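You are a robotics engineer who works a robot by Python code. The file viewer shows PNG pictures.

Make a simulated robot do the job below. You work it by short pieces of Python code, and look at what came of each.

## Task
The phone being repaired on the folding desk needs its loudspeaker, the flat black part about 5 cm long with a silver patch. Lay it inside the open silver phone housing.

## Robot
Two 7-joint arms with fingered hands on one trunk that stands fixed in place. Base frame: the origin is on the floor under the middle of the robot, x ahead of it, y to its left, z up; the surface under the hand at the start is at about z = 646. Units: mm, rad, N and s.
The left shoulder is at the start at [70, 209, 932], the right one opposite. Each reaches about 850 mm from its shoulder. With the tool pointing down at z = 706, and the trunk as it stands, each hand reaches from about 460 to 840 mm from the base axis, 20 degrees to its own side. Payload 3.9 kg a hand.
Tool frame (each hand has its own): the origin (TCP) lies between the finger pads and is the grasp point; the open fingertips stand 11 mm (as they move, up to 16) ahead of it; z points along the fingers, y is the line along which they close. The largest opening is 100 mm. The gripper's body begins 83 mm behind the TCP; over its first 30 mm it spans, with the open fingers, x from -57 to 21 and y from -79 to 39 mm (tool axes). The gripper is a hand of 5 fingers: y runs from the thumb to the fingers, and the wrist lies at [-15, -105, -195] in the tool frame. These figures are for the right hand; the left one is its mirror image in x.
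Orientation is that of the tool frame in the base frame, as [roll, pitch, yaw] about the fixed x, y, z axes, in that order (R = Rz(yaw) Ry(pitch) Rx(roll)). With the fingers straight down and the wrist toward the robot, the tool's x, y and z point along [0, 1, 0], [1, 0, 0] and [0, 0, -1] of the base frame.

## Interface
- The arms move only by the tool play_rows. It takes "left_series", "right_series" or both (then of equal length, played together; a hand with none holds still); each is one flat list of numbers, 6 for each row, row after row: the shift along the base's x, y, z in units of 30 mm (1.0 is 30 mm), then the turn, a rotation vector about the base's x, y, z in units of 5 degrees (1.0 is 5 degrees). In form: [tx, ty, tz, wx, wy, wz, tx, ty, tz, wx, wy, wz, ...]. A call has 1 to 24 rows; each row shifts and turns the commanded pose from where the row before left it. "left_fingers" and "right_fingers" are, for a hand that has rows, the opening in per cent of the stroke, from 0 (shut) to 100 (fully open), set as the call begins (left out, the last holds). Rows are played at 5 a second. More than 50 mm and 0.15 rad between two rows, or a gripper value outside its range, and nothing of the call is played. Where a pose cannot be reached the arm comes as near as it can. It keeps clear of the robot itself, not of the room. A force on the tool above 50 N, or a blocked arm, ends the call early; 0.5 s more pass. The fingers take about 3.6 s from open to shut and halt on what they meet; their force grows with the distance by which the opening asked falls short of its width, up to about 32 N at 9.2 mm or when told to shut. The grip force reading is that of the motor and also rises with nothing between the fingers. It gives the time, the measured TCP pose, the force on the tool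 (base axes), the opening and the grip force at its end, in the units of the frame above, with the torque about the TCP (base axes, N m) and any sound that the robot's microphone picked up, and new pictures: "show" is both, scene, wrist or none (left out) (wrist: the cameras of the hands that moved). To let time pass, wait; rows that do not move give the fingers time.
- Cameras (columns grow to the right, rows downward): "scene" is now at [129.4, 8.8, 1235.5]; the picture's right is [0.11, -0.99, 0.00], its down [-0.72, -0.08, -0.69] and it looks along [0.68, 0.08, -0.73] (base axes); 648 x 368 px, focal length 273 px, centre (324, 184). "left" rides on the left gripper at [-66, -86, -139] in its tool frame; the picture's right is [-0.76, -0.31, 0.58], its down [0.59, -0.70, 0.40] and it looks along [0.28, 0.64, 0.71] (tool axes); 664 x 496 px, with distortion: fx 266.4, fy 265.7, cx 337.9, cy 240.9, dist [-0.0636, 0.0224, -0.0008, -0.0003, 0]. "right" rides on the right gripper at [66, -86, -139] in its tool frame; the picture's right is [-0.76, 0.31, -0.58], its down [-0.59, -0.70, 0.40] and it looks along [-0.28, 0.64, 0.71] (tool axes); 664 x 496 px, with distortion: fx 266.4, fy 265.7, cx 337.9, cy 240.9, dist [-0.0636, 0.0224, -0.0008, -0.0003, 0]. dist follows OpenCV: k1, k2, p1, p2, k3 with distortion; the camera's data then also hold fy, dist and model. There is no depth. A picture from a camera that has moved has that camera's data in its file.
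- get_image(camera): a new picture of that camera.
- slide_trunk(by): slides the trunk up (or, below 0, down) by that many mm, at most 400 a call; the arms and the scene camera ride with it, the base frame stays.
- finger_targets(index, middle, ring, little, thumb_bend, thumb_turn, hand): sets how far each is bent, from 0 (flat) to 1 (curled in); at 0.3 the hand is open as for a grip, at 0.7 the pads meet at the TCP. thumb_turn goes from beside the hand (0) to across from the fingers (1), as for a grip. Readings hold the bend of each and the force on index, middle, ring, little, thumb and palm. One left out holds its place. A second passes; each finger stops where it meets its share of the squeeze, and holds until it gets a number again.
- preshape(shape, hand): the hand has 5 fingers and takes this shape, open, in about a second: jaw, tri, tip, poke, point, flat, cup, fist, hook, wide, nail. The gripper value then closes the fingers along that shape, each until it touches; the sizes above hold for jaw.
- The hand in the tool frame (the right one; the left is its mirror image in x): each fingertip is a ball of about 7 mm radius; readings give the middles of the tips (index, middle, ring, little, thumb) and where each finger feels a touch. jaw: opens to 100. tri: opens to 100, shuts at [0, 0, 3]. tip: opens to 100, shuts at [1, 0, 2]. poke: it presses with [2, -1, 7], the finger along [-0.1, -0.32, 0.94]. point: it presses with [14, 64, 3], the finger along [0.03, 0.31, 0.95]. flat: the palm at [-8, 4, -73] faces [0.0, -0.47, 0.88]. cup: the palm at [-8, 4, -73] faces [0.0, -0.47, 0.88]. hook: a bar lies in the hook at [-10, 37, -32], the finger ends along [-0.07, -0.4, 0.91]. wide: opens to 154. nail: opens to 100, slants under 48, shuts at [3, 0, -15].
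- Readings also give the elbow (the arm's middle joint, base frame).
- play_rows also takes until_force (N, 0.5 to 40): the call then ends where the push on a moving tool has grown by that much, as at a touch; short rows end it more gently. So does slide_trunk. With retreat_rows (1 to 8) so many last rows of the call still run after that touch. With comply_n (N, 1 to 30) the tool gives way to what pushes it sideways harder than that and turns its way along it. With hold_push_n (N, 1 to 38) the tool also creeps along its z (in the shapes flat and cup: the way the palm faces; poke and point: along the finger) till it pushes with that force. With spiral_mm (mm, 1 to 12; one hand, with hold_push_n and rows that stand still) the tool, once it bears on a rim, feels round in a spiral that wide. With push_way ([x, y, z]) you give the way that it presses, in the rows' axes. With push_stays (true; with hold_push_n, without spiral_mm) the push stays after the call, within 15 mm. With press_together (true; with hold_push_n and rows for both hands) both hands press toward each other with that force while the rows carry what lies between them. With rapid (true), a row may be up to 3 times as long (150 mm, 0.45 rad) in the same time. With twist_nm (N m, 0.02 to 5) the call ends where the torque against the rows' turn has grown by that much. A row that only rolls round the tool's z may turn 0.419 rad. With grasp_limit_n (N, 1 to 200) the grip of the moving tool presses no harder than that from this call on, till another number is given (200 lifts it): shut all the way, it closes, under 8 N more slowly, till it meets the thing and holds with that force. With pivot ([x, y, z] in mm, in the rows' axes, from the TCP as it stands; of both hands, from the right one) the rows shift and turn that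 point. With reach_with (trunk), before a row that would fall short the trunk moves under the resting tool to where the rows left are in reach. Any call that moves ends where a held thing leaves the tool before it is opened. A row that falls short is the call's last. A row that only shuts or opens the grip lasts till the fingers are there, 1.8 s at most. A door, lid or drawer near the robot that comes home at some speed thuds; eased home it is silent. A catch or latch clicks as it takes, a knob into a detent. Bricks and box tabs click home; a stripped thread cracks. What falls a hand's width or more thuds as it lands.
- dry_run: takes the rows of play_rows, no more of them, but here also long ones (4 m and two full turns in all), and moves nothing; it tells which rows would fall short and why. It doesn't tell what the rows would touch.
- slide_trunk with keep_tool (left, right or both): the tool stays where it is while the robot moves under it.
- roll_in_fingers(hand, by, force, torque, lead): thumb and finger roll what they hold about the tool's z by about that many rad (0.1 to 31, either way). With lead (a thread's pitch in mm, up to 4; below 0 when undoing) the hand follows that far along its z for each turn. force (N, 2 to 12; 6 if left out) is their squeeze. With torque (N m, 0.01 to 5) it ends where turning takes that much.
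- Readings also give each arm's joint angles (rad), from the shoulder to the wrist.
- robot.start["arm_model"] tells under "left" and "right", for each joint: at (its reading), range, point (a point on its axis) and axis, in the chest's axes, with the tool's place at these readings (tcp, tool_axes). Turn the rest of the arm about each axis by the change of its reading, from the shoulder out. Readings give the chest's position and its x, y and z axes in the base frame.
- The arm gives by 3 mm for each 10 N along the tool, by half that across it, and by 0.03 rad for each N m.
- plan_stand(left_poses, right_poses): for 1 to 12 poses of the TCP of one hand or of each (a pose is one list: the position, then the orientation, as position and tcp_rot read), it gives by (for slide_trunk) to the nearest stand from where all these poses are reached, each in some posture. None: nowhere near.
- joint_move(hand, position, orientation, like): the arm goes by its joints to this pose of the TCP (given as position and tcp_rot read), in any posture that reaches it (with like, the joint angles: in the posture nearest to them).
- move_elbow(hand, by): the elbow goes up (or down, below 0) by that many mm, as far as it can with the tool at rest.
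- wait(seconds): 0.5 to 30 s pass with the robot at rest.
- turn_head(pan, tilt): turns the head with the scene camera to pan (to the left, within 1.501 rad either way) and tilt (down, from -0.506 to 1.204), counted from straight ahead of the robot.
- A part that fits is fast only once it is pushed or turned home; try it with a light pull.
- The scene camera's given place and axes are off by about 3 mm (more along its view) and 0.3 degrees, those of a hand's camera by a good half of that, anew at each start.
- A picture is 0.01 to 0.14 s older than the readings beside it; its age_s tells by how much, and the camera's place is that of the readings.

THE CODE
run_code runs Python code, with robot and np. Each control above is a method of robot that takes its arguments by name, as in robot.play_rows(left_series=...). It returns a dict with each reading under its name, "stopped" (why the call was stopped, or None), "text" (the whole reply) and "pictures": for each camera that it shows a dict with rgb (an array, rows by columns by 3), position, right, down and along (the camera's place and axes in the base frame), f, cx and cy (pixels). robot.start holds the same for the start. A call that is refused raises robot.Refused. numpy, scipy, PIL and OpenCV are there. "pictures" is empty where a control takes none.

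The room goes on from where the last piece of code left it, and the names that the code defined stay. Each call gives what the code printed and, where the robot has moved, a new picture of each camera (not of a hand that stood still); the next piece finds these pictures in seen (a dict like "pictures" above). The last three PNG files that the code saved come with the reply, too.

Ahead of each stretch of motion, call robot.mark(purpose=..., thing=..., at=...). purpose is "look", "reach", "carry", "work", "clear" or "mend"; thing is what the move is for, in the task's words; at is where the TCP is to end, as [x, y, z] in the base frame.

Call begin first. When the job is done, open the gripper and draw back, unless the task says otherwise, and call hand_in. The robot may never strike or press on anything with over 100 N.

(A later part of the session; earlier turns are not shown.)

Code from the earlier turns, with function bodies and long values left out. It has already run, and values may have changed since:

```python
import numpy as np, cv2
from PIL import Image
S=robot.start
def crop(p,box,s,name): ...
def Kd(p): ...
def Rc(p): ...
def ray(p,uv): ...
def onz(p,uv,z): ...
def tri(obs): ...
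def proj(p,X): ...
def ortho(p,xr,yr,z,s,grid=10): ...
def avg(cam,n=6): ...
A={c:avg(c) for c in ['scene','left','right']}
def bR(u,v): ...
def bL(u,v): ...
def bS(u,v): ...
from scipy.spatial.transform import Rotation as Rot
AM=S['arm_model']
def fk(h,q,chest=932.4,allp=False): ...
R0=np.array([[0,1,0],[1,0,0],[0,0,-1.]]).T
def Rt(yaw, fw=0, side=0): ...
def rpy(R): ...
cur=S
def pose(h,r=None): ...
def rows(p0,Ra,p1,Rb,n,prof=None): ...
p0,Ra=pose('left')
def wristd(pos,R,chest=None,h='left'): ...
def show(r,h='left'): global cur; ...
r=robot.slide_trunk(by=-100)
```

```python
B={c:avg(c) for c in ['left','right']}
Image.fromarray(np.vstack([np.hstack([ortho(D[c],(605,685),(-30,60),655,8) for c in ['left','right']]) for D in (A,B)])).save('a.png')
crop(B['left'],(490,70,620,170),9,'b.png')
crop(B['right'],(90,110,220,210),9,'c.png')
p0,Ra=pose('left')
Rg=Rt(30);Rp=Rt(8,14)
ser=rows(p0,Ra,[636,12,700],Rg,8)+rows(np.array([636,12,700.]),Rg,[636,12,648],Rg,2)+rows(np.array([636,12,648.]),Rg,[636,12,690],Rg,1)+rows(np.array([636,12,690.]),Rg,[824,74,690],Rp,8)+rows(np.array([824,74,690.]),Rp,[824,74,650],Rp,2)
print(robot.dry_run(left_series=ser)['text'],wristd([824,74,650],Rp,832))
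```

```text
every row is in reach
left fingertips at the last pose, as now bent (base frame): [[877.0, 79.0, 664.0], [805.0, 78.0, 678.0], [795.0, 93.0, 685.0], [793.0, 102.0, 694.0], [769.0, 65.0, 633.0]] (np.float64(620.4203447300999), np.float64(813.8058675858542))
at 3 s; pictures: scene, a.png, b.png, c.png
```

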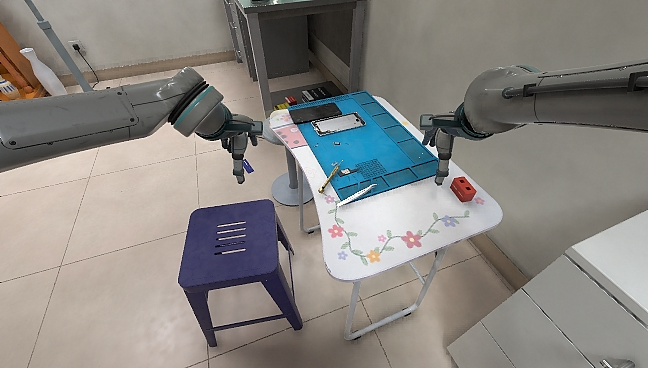

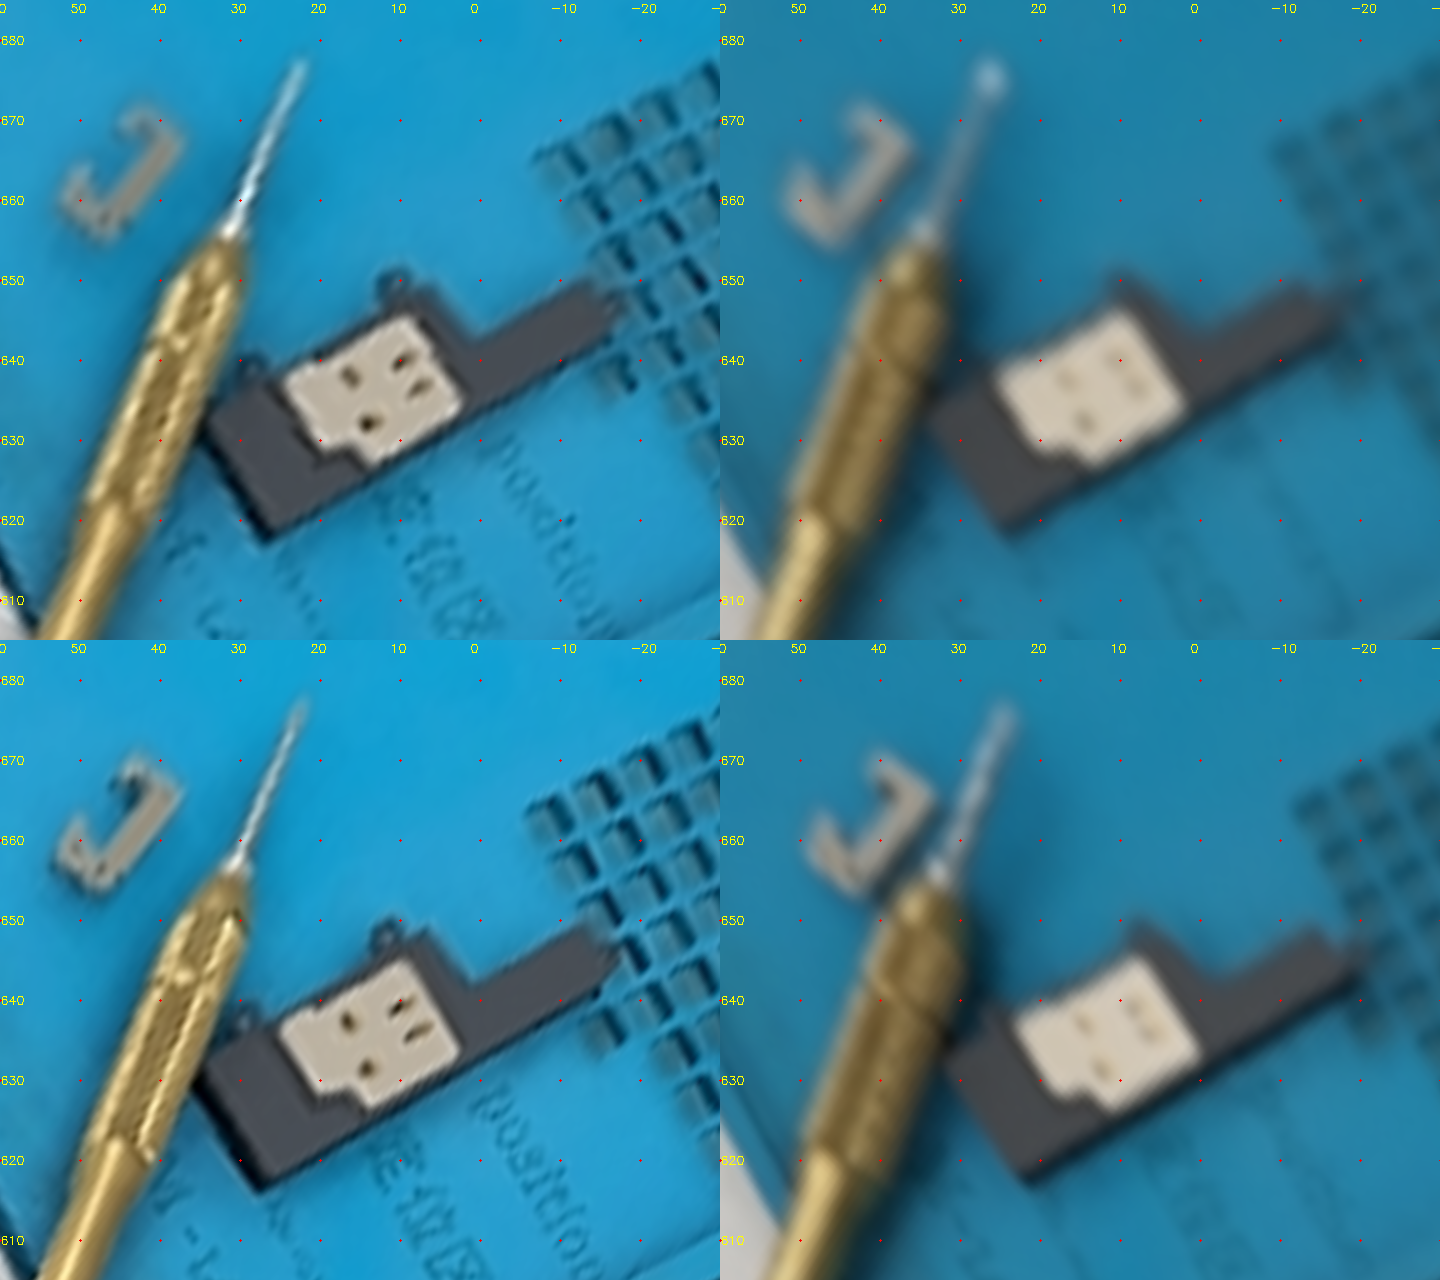

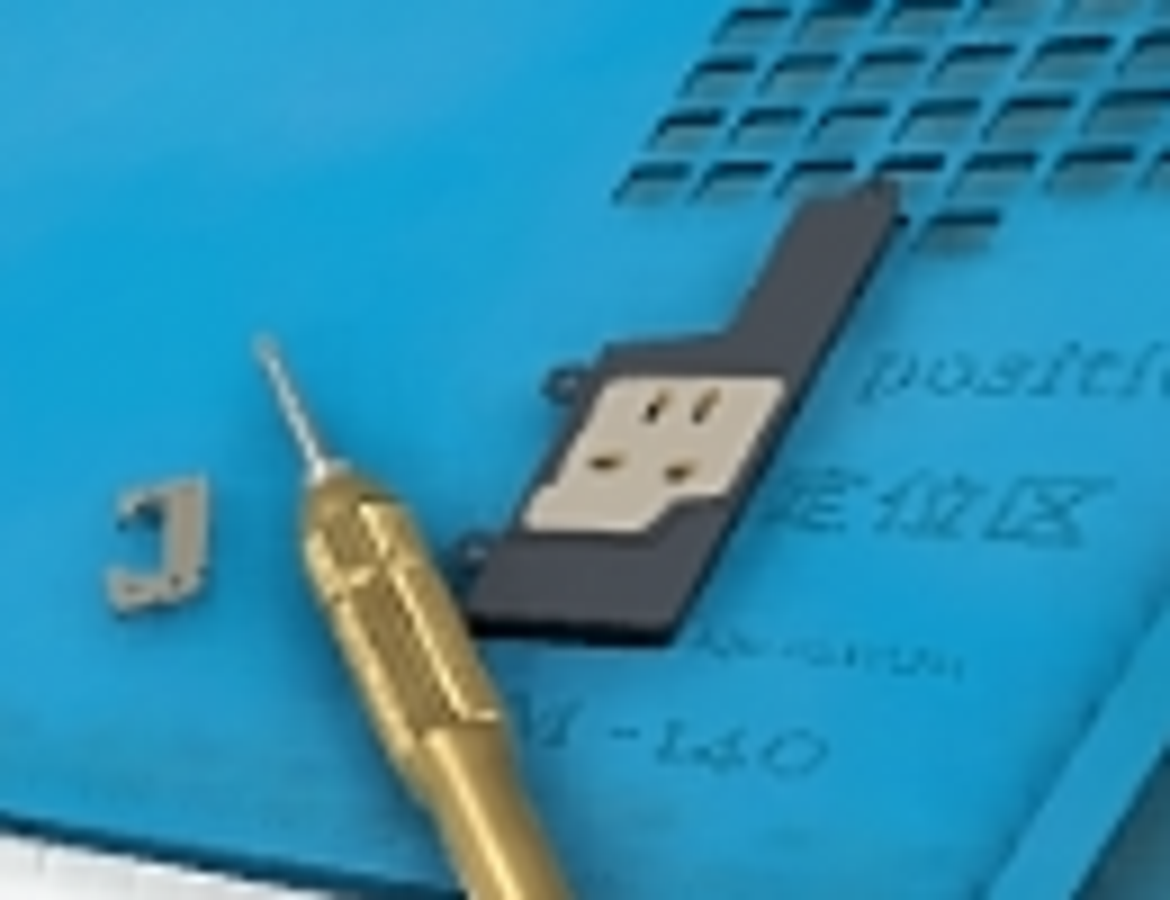

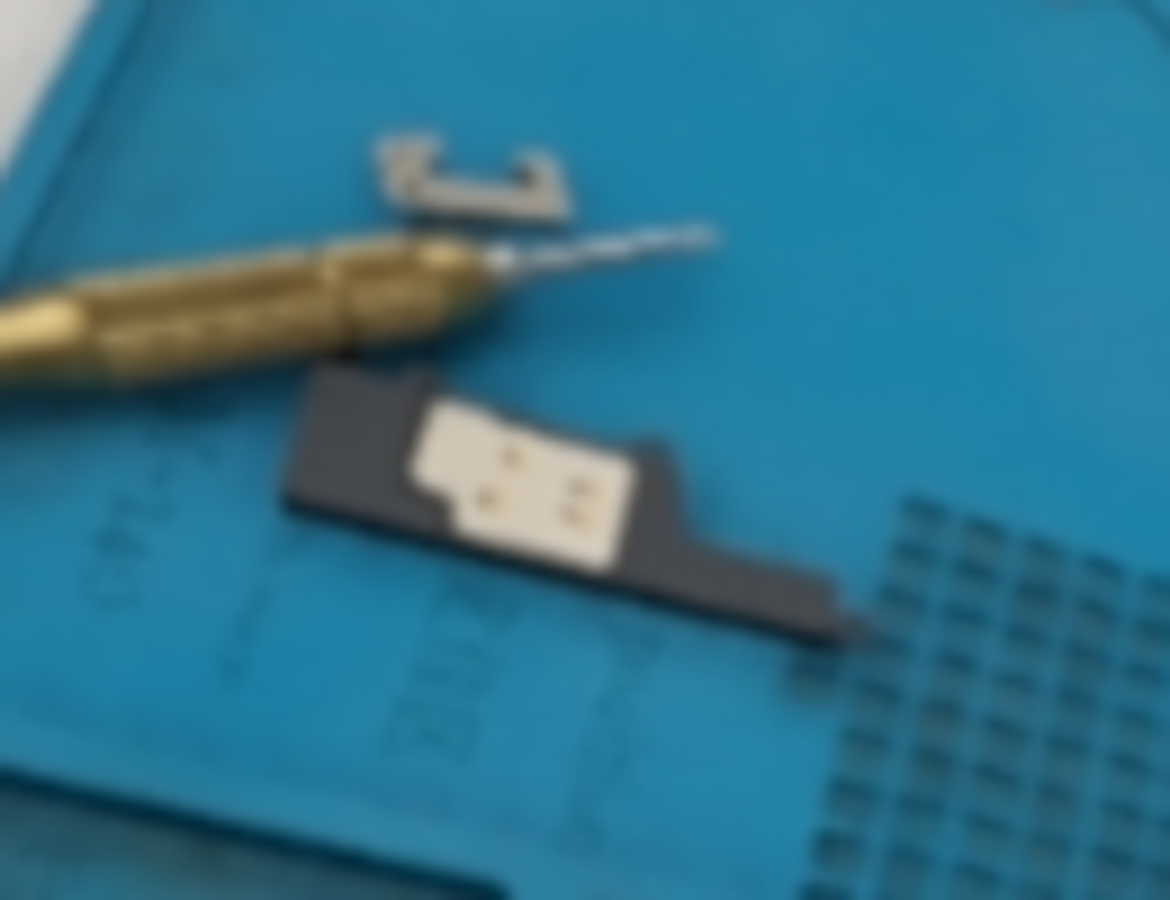

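```python
def bell(n): 
    t=np.linspace(0,1,n+1);s=3*t**2-2*t**3;return np.diff(s)
p0,Ra=pose('left');Rg=Rt(29)
cmd_p=np.array([637,12,680.]);cmd_R=Rg
r=robot.play_rows(left_series=rows(p0,Ra,cmd_p,Rg,14,bell(14)),left_fingers=27);show(r)
C={c:avg(c) for c in ['left','right']}
Image.fromarray(np.hstack([ortho(C[c],(605,685),(-30,60),653.5,8) for c in ['left','right']])).save('a.png')
crop(C['left'],(280,210,460,370),6,'b.png')
crop(C['right'],(40,40,240,220),6,'c.png')
```

```text
stopped None t 5.8
  left_position [636.3, 9.9, 679.8]
  left_tcp_rot [3.142, -0.006, 2.075]
  left_contact_force [0.7, -0.1, 0.3]
  left_wrist_torque [0.0, 0.01, -0.04]
  left_gripper_width 27.9
  left_finger_force 0.1
  left_shape nail
  left_bend [0.71, 0.91, 0.94, 0.96, 0.48, 1.0]
  left_finger forces [0.0, 0.0, 0.0, 0.1, 0.0, 0.1]
  left_fingertips [[-1.5, 20.7, -14.0], [9.1, -12.2, -31.7], [23.7, -17.4, -41.0], [32.7, -15.6, -49.3], [-1.7, -22.0, -15.0]]
  left_joint angles [2.197, 0.051, 0.819, 1.349, 1.332, 1.344, -1.859]
  left_elbow [316.0, 200.1, 982.7]
  chest position [0.1, -0.9, 832.0]
at 6 s; pictures: scene, left, a.png, b.png, c.png
```

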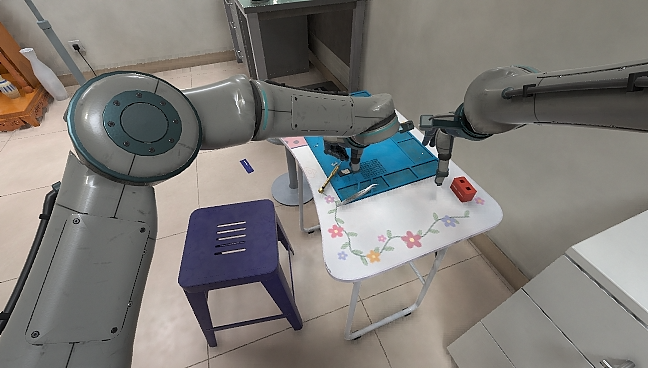

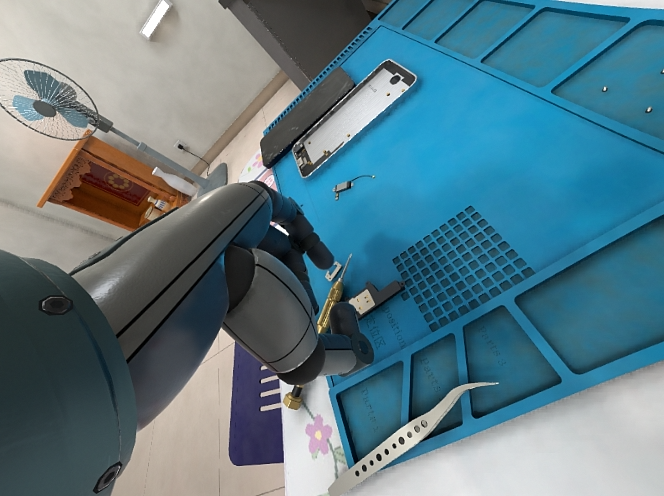

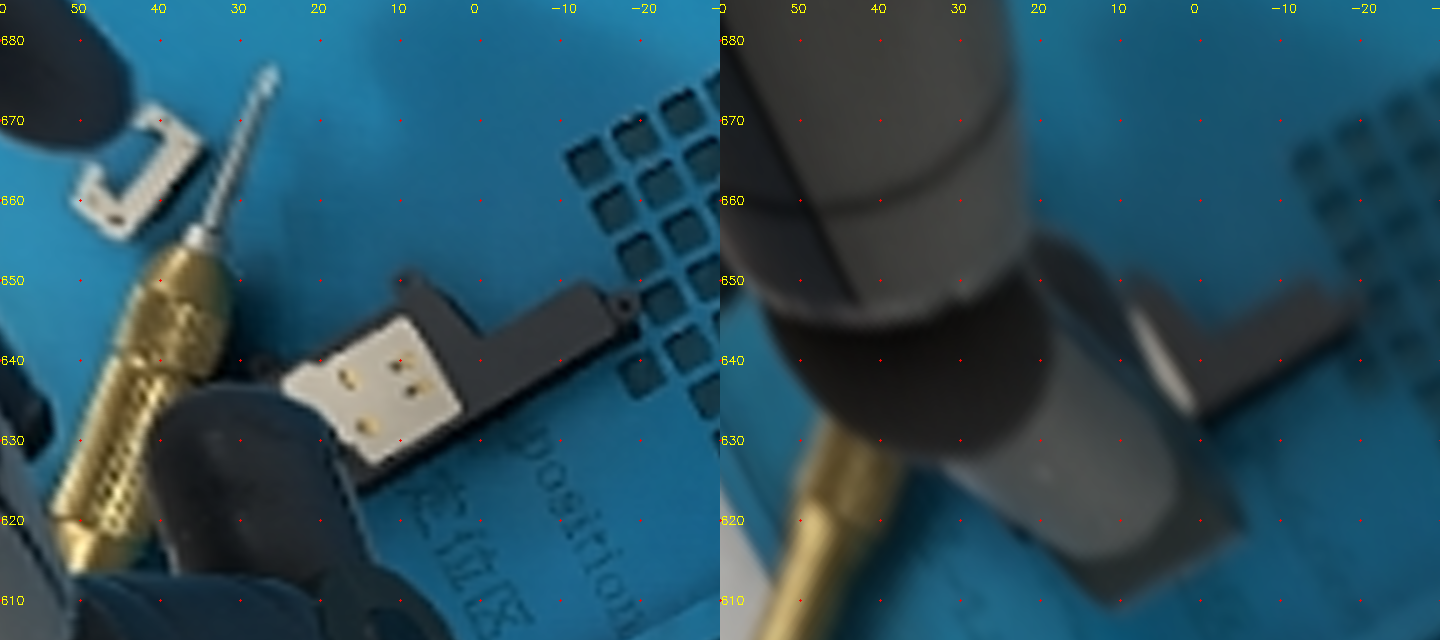

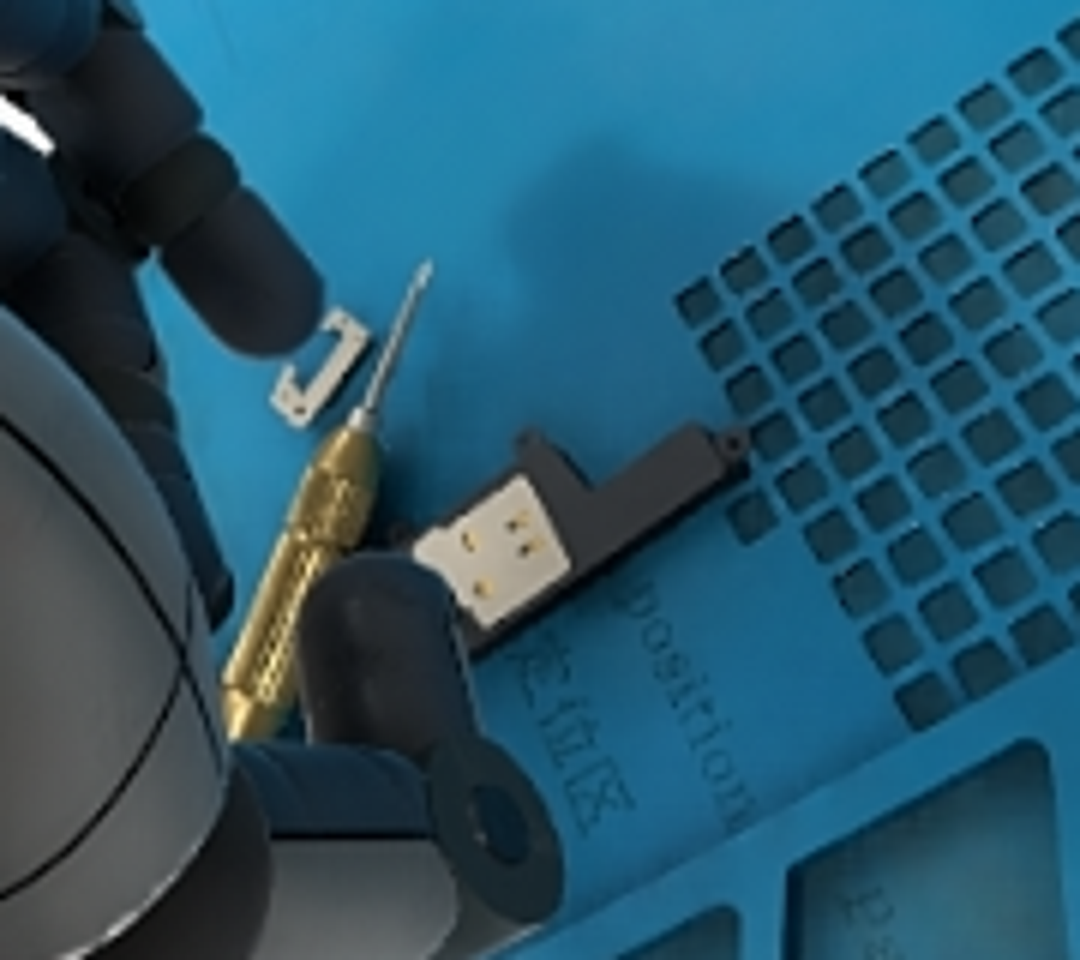

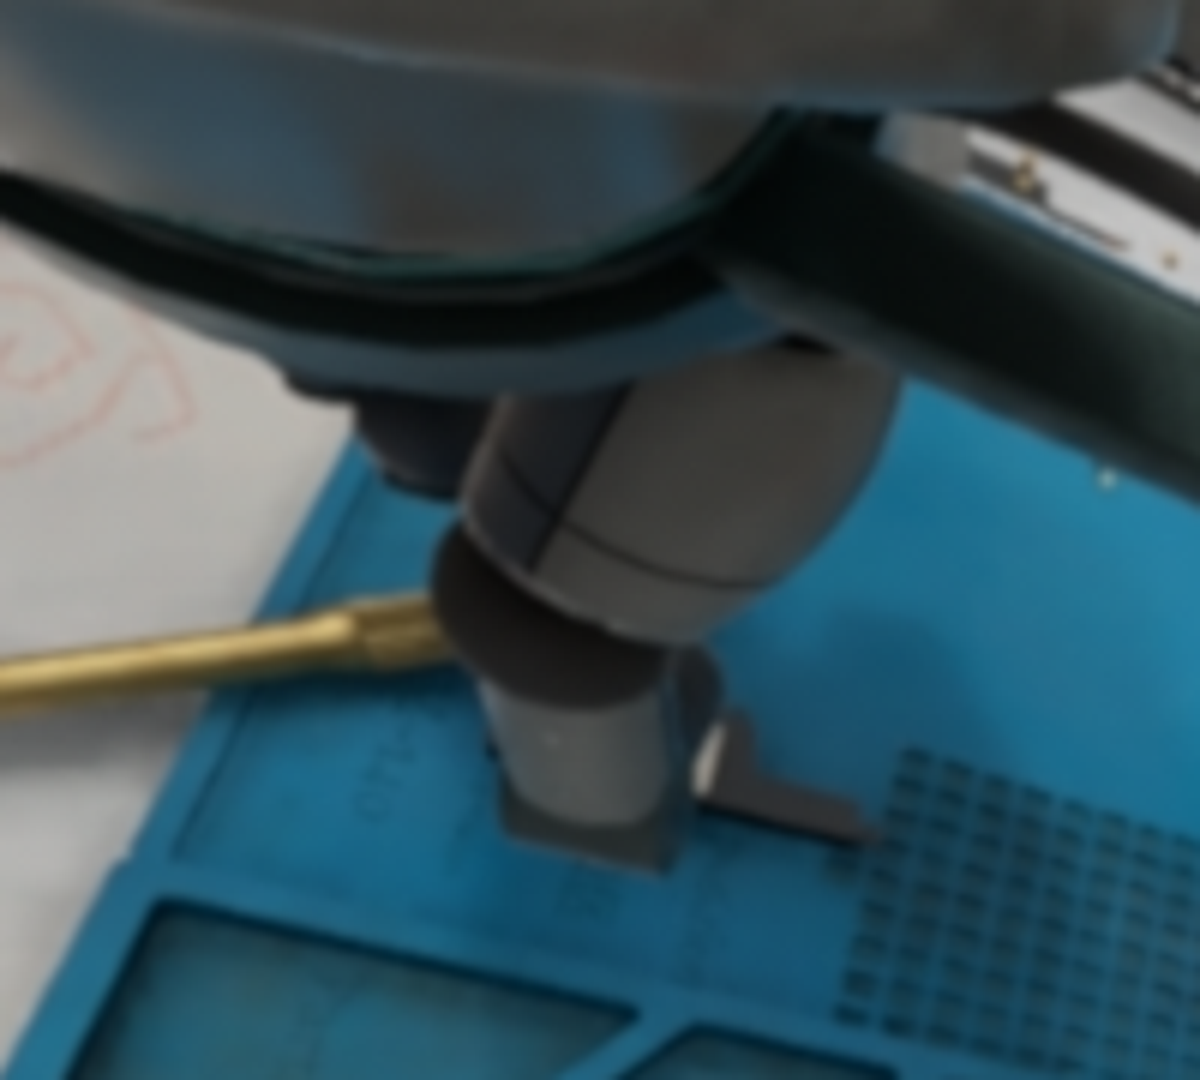

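```python
def tool_on_x(p,uv,x,r=None):
    pp,R=pose('left',r);o,d=ray(p,uv);o=R.T@(o-pp);d=R.T@d
    return o+d*(x-o[0])/d[0]
def cp(box,s,u,v): return (box[0]+(u+.5)/s-.5,box[1]+(v+.5)/s-.5)
print('thumb IP',tool_on_x(C['left'],cp((280,210),6,498,830),-11))
for a,b,c in [((570,568),(786,378),(613,571)),((523,474),(610,378),(637,460)),((489,628),(722,496),(455,530)),((674,299),(614,203),(905,492))]:
    print(tri([(C['left'],cp((280,210),6,*a)),(B['left'],cp((490,70),9,*b)),(B['right'],cp((90,110),9,*c))]))
def go(p,R=None,n=6,prof=None,**k):
    global cmd_p,cmd_R
    R=cmd_R if R is None else R
    r=robot.play_rows(left_series=rows(cmd_p,cmd_R,p,R,n,bell(n) if prof is None else prof),**k)
    cmd_p=np.array(p,float);cmd_R=R;show(r);return r
r=go([637.4,14.6,648.5],n=6,until_force=3)
def look(z=653.5,xr=(605,685),yr=(-30,60)):
    global C
    C={c:avg(c) for c in ['left','right']}
    pp,R=pose('left');T=np.array(cur['left_fingertips'])@R.T+pp;print('tips',T[0],T[4],(T[0]+T[4])/2)
    ims=[]
    for c in ['left','right']:
        im=ortho(C[c],xr,yr,z,8)
        for t in T[[0,4]]: cv2.circle(im,(int((yr[1]-t[1])*8),int((xr[1]-t[0])*8)),56,(0,255,0),1)
        ims.append(im)
    Image.fromarray(np.hstack(ims)).save('a.png')
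    crop(C['left'],(260,210,440,380),6,'b.png')
look()
```

```text
thumb IP [-11.   -47.09 -28.34]
(array([634.01,   1.21, 653.79]), [1.0, 0.4, 1.2])
(array([645.99,   8.57, 654.15]), [0.8, 0.3, 0.9])
(array([627.32,  12.82, 653.08]), [0.5, 0.3, 0.5])
(array([667.46,  -9.07, 650.19]), [0.4, 0.1, 0.5])
stopped None t 7.7
  left_position [638.0, 13.4, 648.8]
  left_tcp_rot [3.14, -0.006, 2.075]
  left_contact_force [0.7, 0.4, 1.0]
  left_wrist_torque [0.02, 0.02, 0.03]
  left_gripper_width 27.9
  left_finger_force 0.0
  left_shape nail
  left_bend [0.71, 0.91, 0.94, 0.96, 0.48, 1.0]
  left_finger forces [0.1, 0.0, 0.0, 0.0, 0.1, 0.0]
  left_fingertips [[-1.5, 20.7, -14.0], [9.1, -12.2, -31.7], [23.7, -17.4, -41.0], [32.7, -15.6, -49.3], [-1.7, -22.0, -15.0]]
  left_joint angles [2.149, 0.049, 0.798, 1.361, 1.295, 1.299, -1.792]
  left_elbow [320.6, 199.7, 972.8]
  chest position [0.1, -0.8, 832.0]
tips [656.87  22.   662.82] [619.58   1.19 663.75] [638.23  11.6  663.29]
at 8 s; pictures: scene, left, a.png, b.png
```

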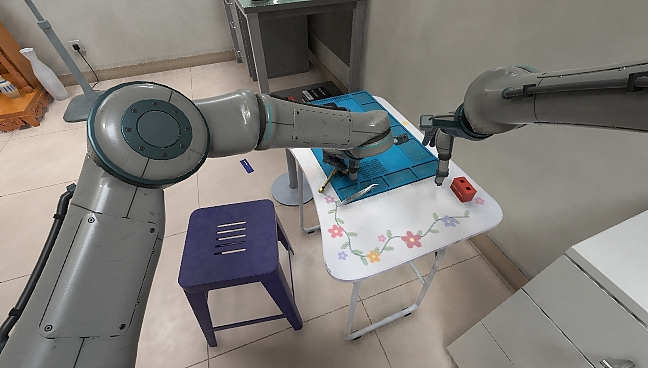

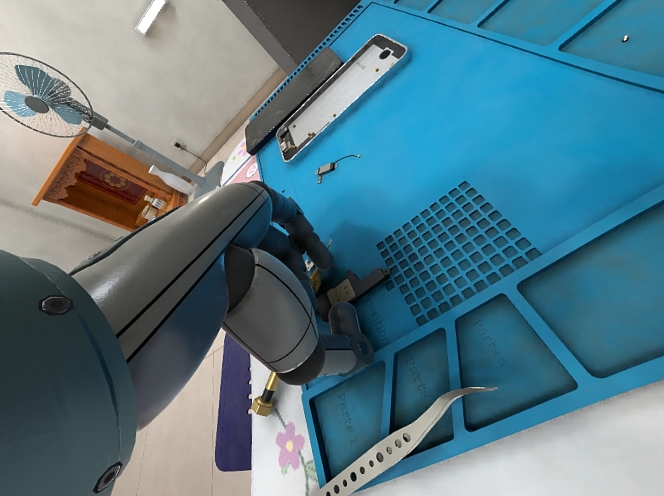

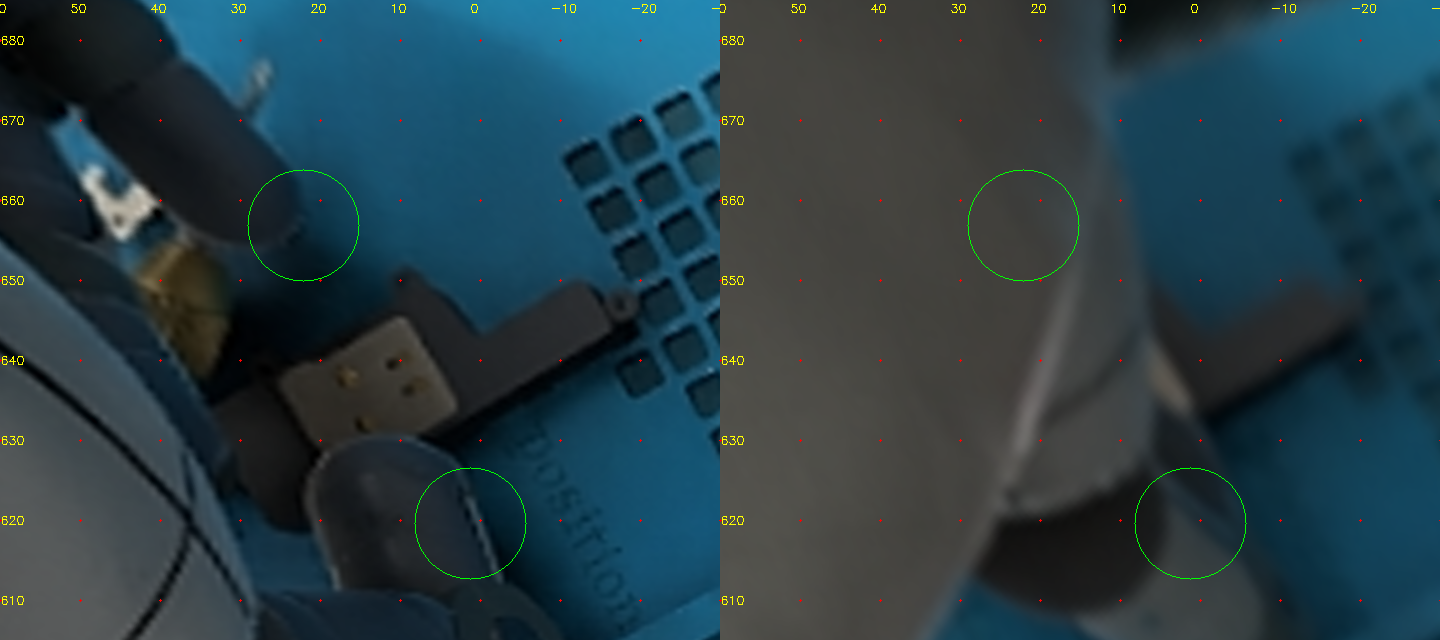

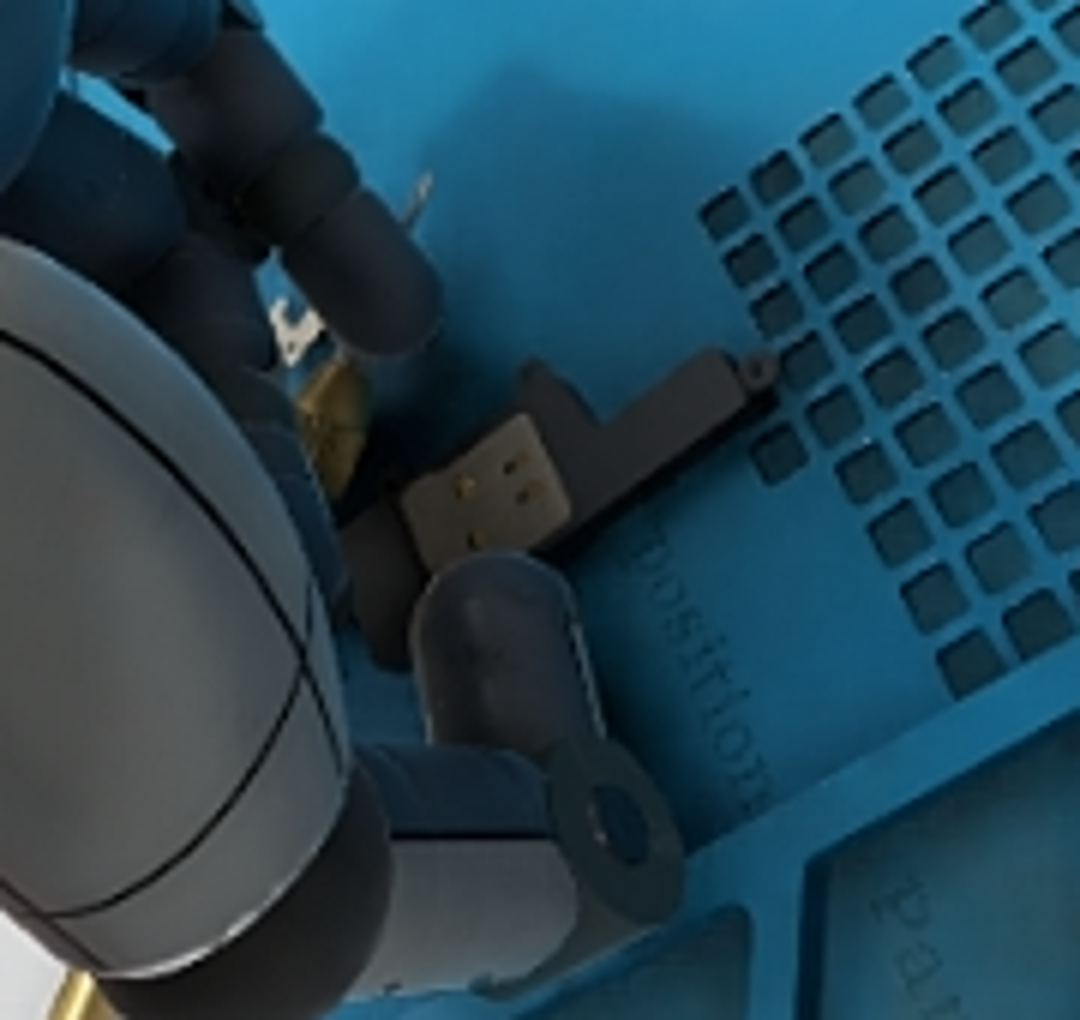

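```python
r=go(cmd_p+[-1.6,-0.7,0],n=6,prof=[1,1,0,0,0,0],hold_push_n=3);print(r['text'][:400])
look()
```

```text
stopped None t 9.3
  left_position [637.2, 13.0, 642.9]
  left_tcp_rot [3.14, -0.004, 2.075]
  left_contact_force [-0.9, 1.1, 4.0]
  left_mean force [0.06, 0.2, 1.63]
  left_wrist_torque [0.0, -0.05, -0.02]
  left_gripper_width 27.2
  left_finger_force 0.1
  left_shape nail
  left_bend [0.71, 0.91, 0.94, 0.96, 0.47, 1.0]
  left_finger forces [3.2, 0.0, 0.1, 0.0, 1.0, 0.1]
  left_fingertips [[-2.9, 21.6, -13.9], [9.1, -12.2, -31.7], [23.7, -17.4, -41.0], [32.7, -15.6, -49.3], [-1.7, -22.0, -15.0]]
  left_touch [[-5.5, 20.4, -5.9], None, None, None, [-0.5, -43.0, -8.9]]
  left_joint angles [2.142, 0.049, 0.794, 1.37, 1.286, 1.292, -1.773]
  left_elbow [322.6, 199.7, 969.7]
  chest position [-0.3, -0.8, 832.0]
time_s: 9.3
left_position: [637.2, 13.0, 642.9]
left_tcp_rot: [3.14, -0.004, 2.075]
left_contact_force: [-0.9, 1.1, 4.0]
left_mean force: [0.06, 0.2, 1.63]
left_wrist_torque: [0.0, -0.05, -0.02]
left_gripper_width: 27.2
left_finger_force: 0.1
left_shape: nail
left_bend: [0.71, 0.91, 0.94, 0.96, 0.47, 1.0]
left_finger forces: [3.2, 0.0, 0.1, 0.0, 1.0, 0.1]
left_fingertips: [[-2.9, 21.6, -13.9], [9.
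tips [657.52  20.84 656.82] [618.77   0.82 657.86] [638.14  10.83 657.34]
at 9 s; pictures: scene, left, a.png, b.png
```

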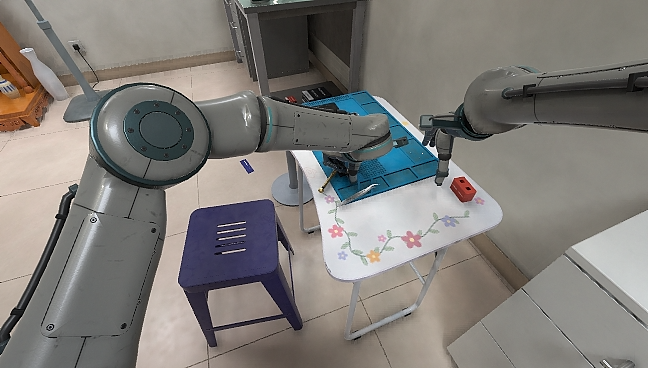

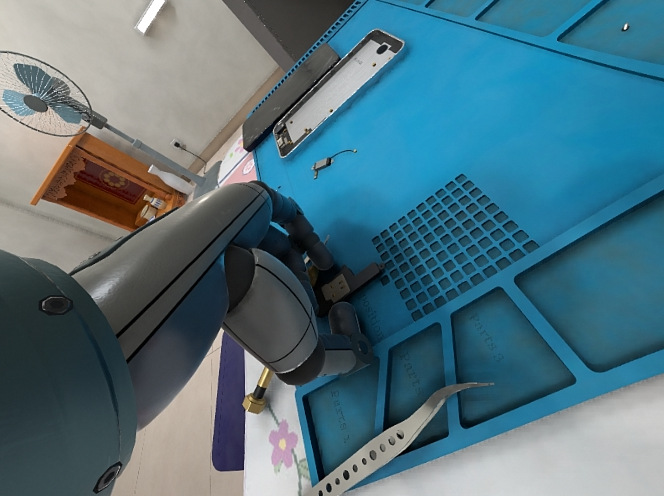

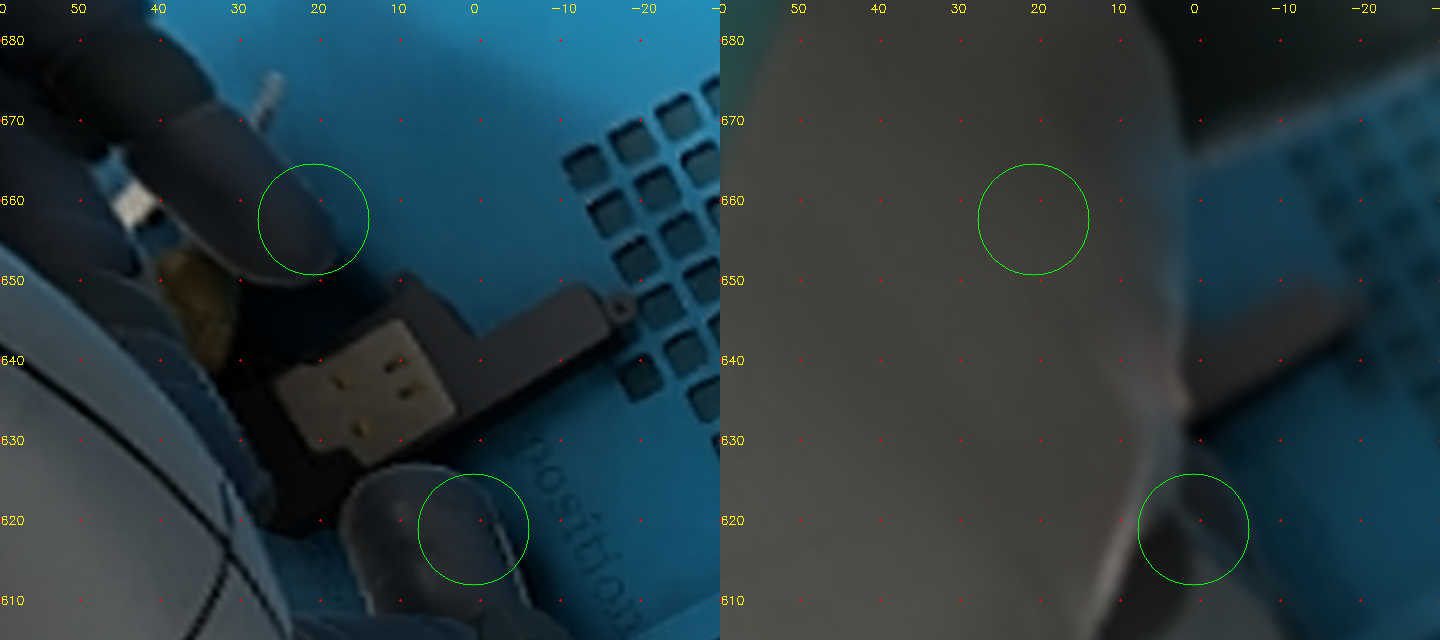

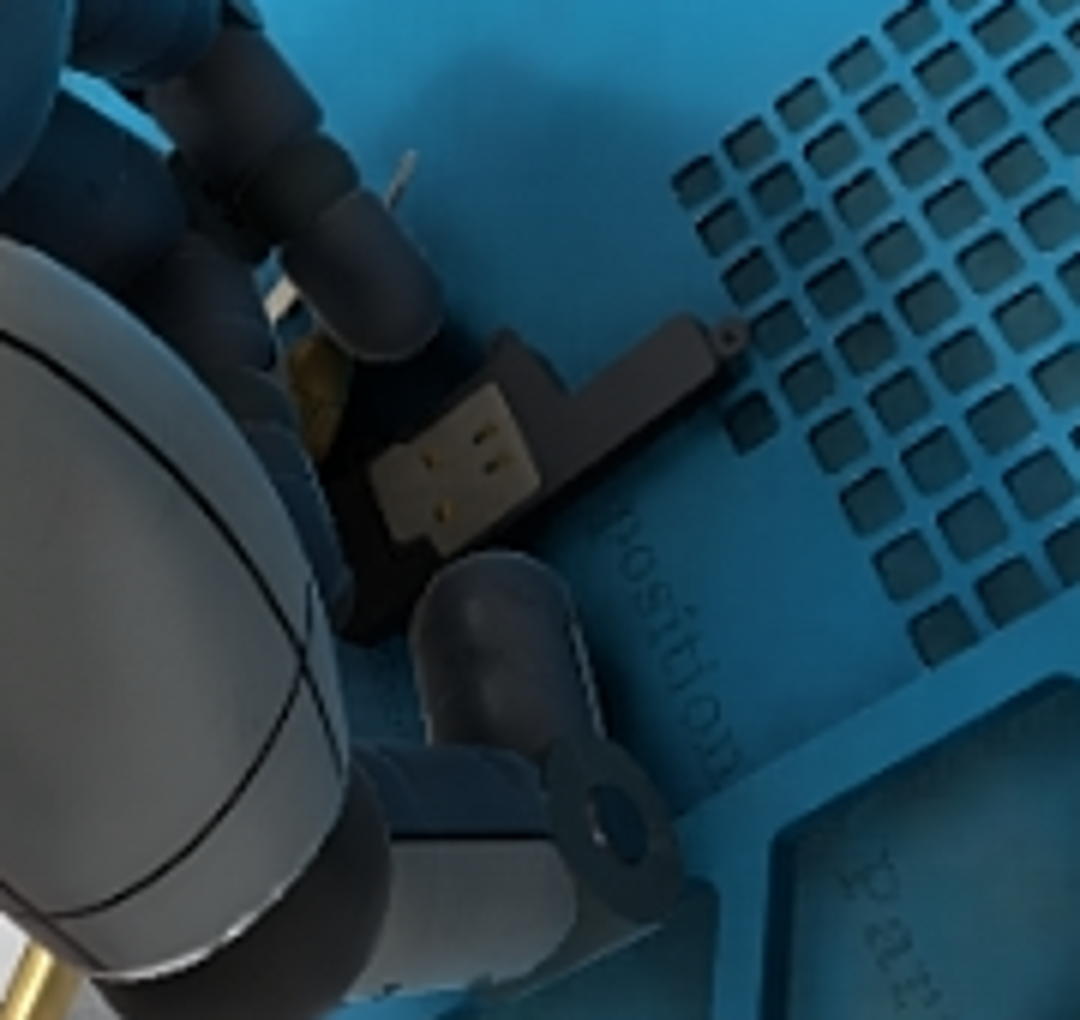

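```python
r=go(cmd_p,n=7,hold_push_n=3,grasp_limit_n=5,left_fingers=0)
look()
```

```text
stopped None t 11.9
  left_position [634.7, 12.3, 643.9]
  left_tcp_rot [3.14, -0.004, 2.074]
  left_contact_force [-2.3, -0.8, 3.1]
  left_mean force [-1.24, -0.38, 3.07]
  left_wrist_torque [0.0, -0.02, -0.05]
  left_gripper_width 10.6
  left_finger_force 4.7
  left_shape nail
  left_bend [0.76, 1.0, 1.0, 1.0, 0.47, 1.0]
  left_finger forces [7.6, 0.0, 0.1, 0.1, 7.8, 0.0]
  left_fingertips [[-4.0, 10.9, -14.7], [9.2, -15.6, -46.1], [23.0, -18.4, -52.6], [31.4, -17.0, -60.4], [-2.6, -14.5, -14.5]]
  left_touch [[-0.7, 8.9, -8.5], None, None, None, [-0.6, -8.4, -8.0]]
  left_joint angles [2.142, 0.047, 0.796, 1.37, 1.286, 1.292, -1.773]
  left_elbow [322.6, 199.7, 969.7]
  chest position [-0.3, -0.8, 832.0]
tips [646.19  13.99 658.6 ] [623.26   2.97 658.37] [634.72   8.48 658.48]
at 12 s; pictures: scene, left, a.png, b.png
```

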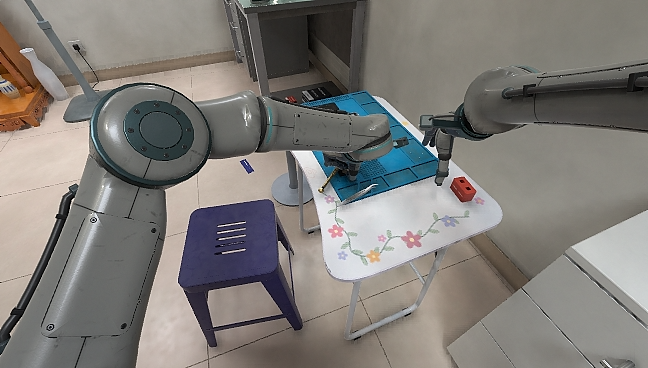

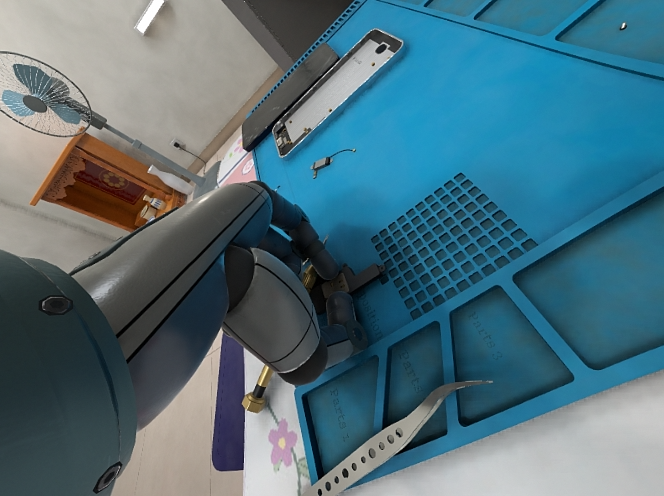

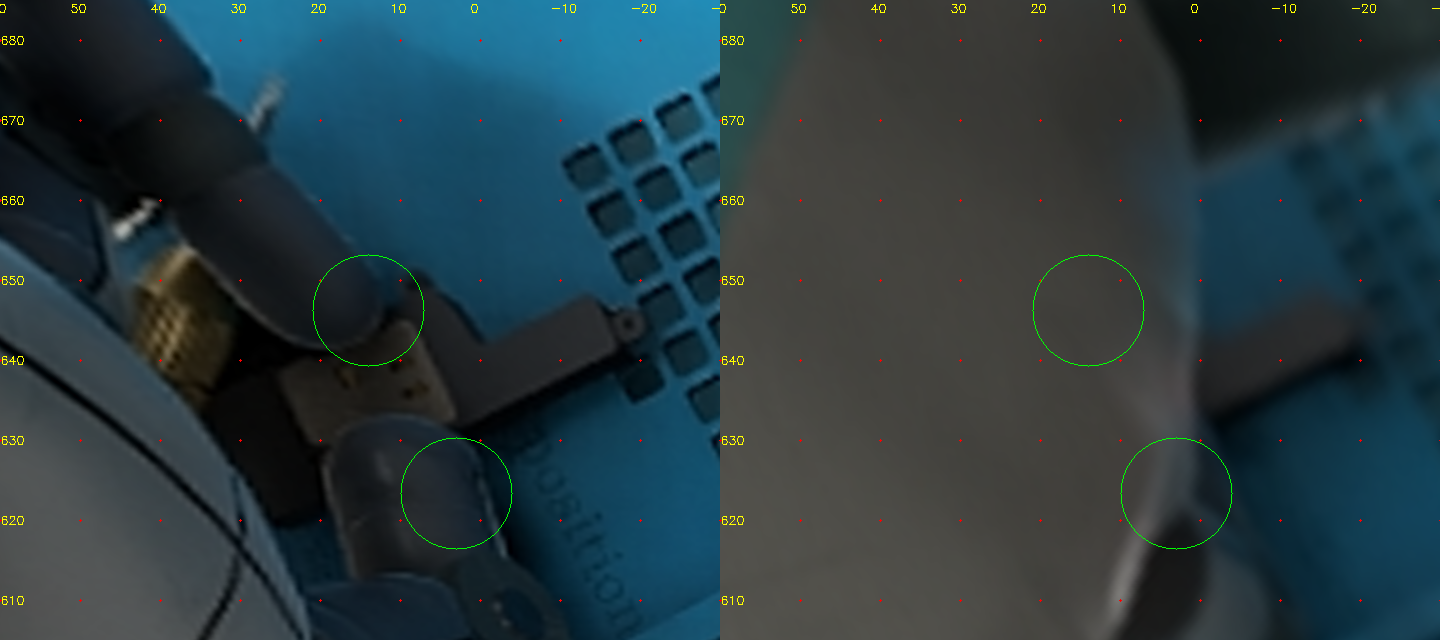

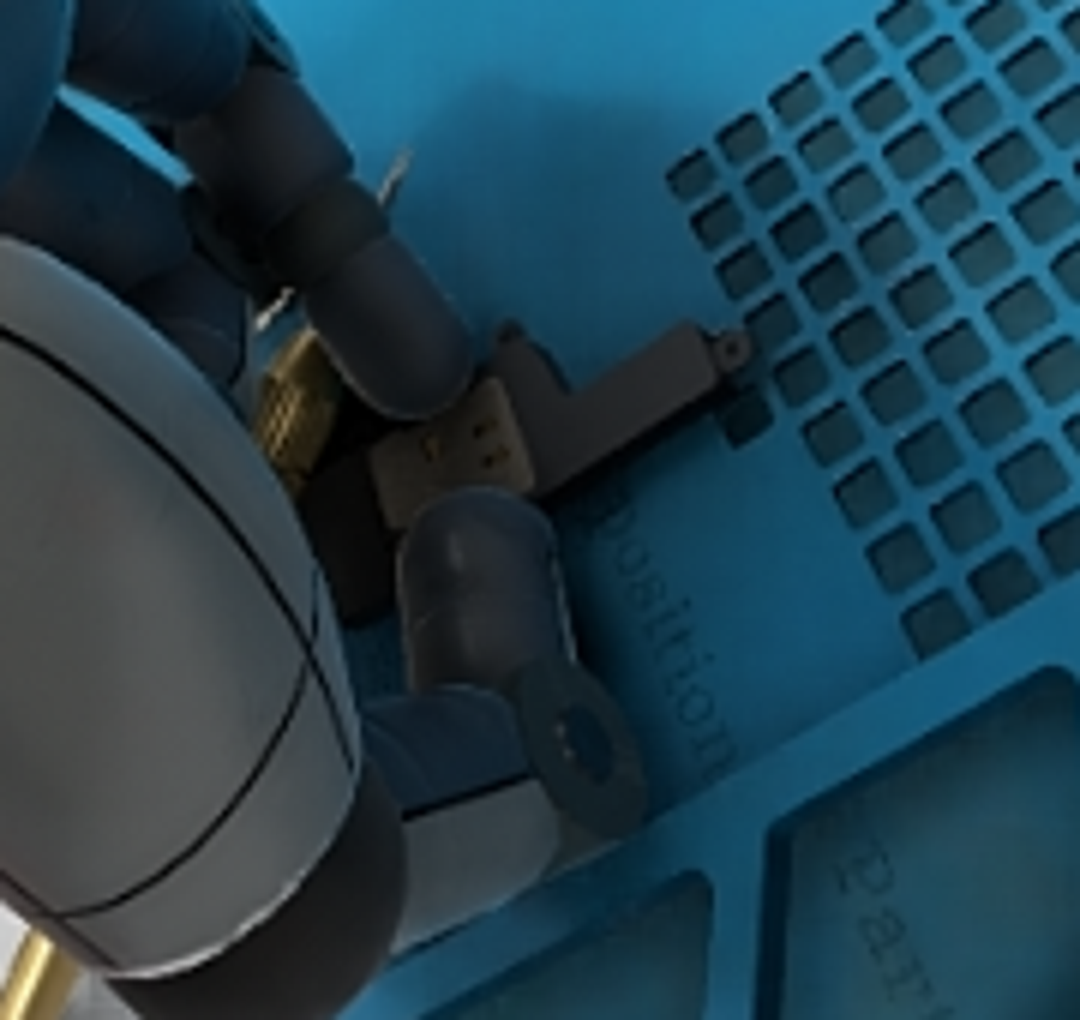

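```python
robot.mark(purpose='carry',thing='loudspeaker',at=[832,62,650])
cmd_p[2]=643
r=go(cmd_p+[0,0,32],n=4,prof=[1,1,1,1])
look(z=685.5)
```

```text
stopped None t 13.1
  left_position [636.6, 13.4, 673.8]
  left_tcp_rot [3.142, -0.004, 2.075]
  left_contact_force [-0.9, 0.0, -0.2]
  left_wrist_torque [0.04, 0.01, 0.0]
  left_gripper_width 9.7
  left_finger_force 4.9
  left_shape nail
  left_bend [0.76, 1.0, 1.0, 1.0, 0.47, 1.0]
  left_finger forces [5.1, 0.1, 0.1, 0.1, 5.0, 0.0]
  left_fingertips [[-4.0, 10.9, -14.7], [8.5, -15.9, -45.7], [23.0, -18.4, -52.6], [31.4, -17.0, -60.4], [-3.0, -14.1, -14.4]]
  left_touch [[1.3, 8.1, -7.9], None, None, None, [0.8, -8.4, -7.8]]
  left_joint angles [2.192, 0.059, 0.817, 1.361, 1.319, 1.335, -1.845]
  left_elbow [317.9, 203.8, 982.3]
  chest position [0.0, -0.8, 832.0]
tips [648.11  15.12 688.48] [625.74   3.91 688.19] [636.92   9.51 688.34]
at 13 s; pictures: scene, left, a.png, b.png
```

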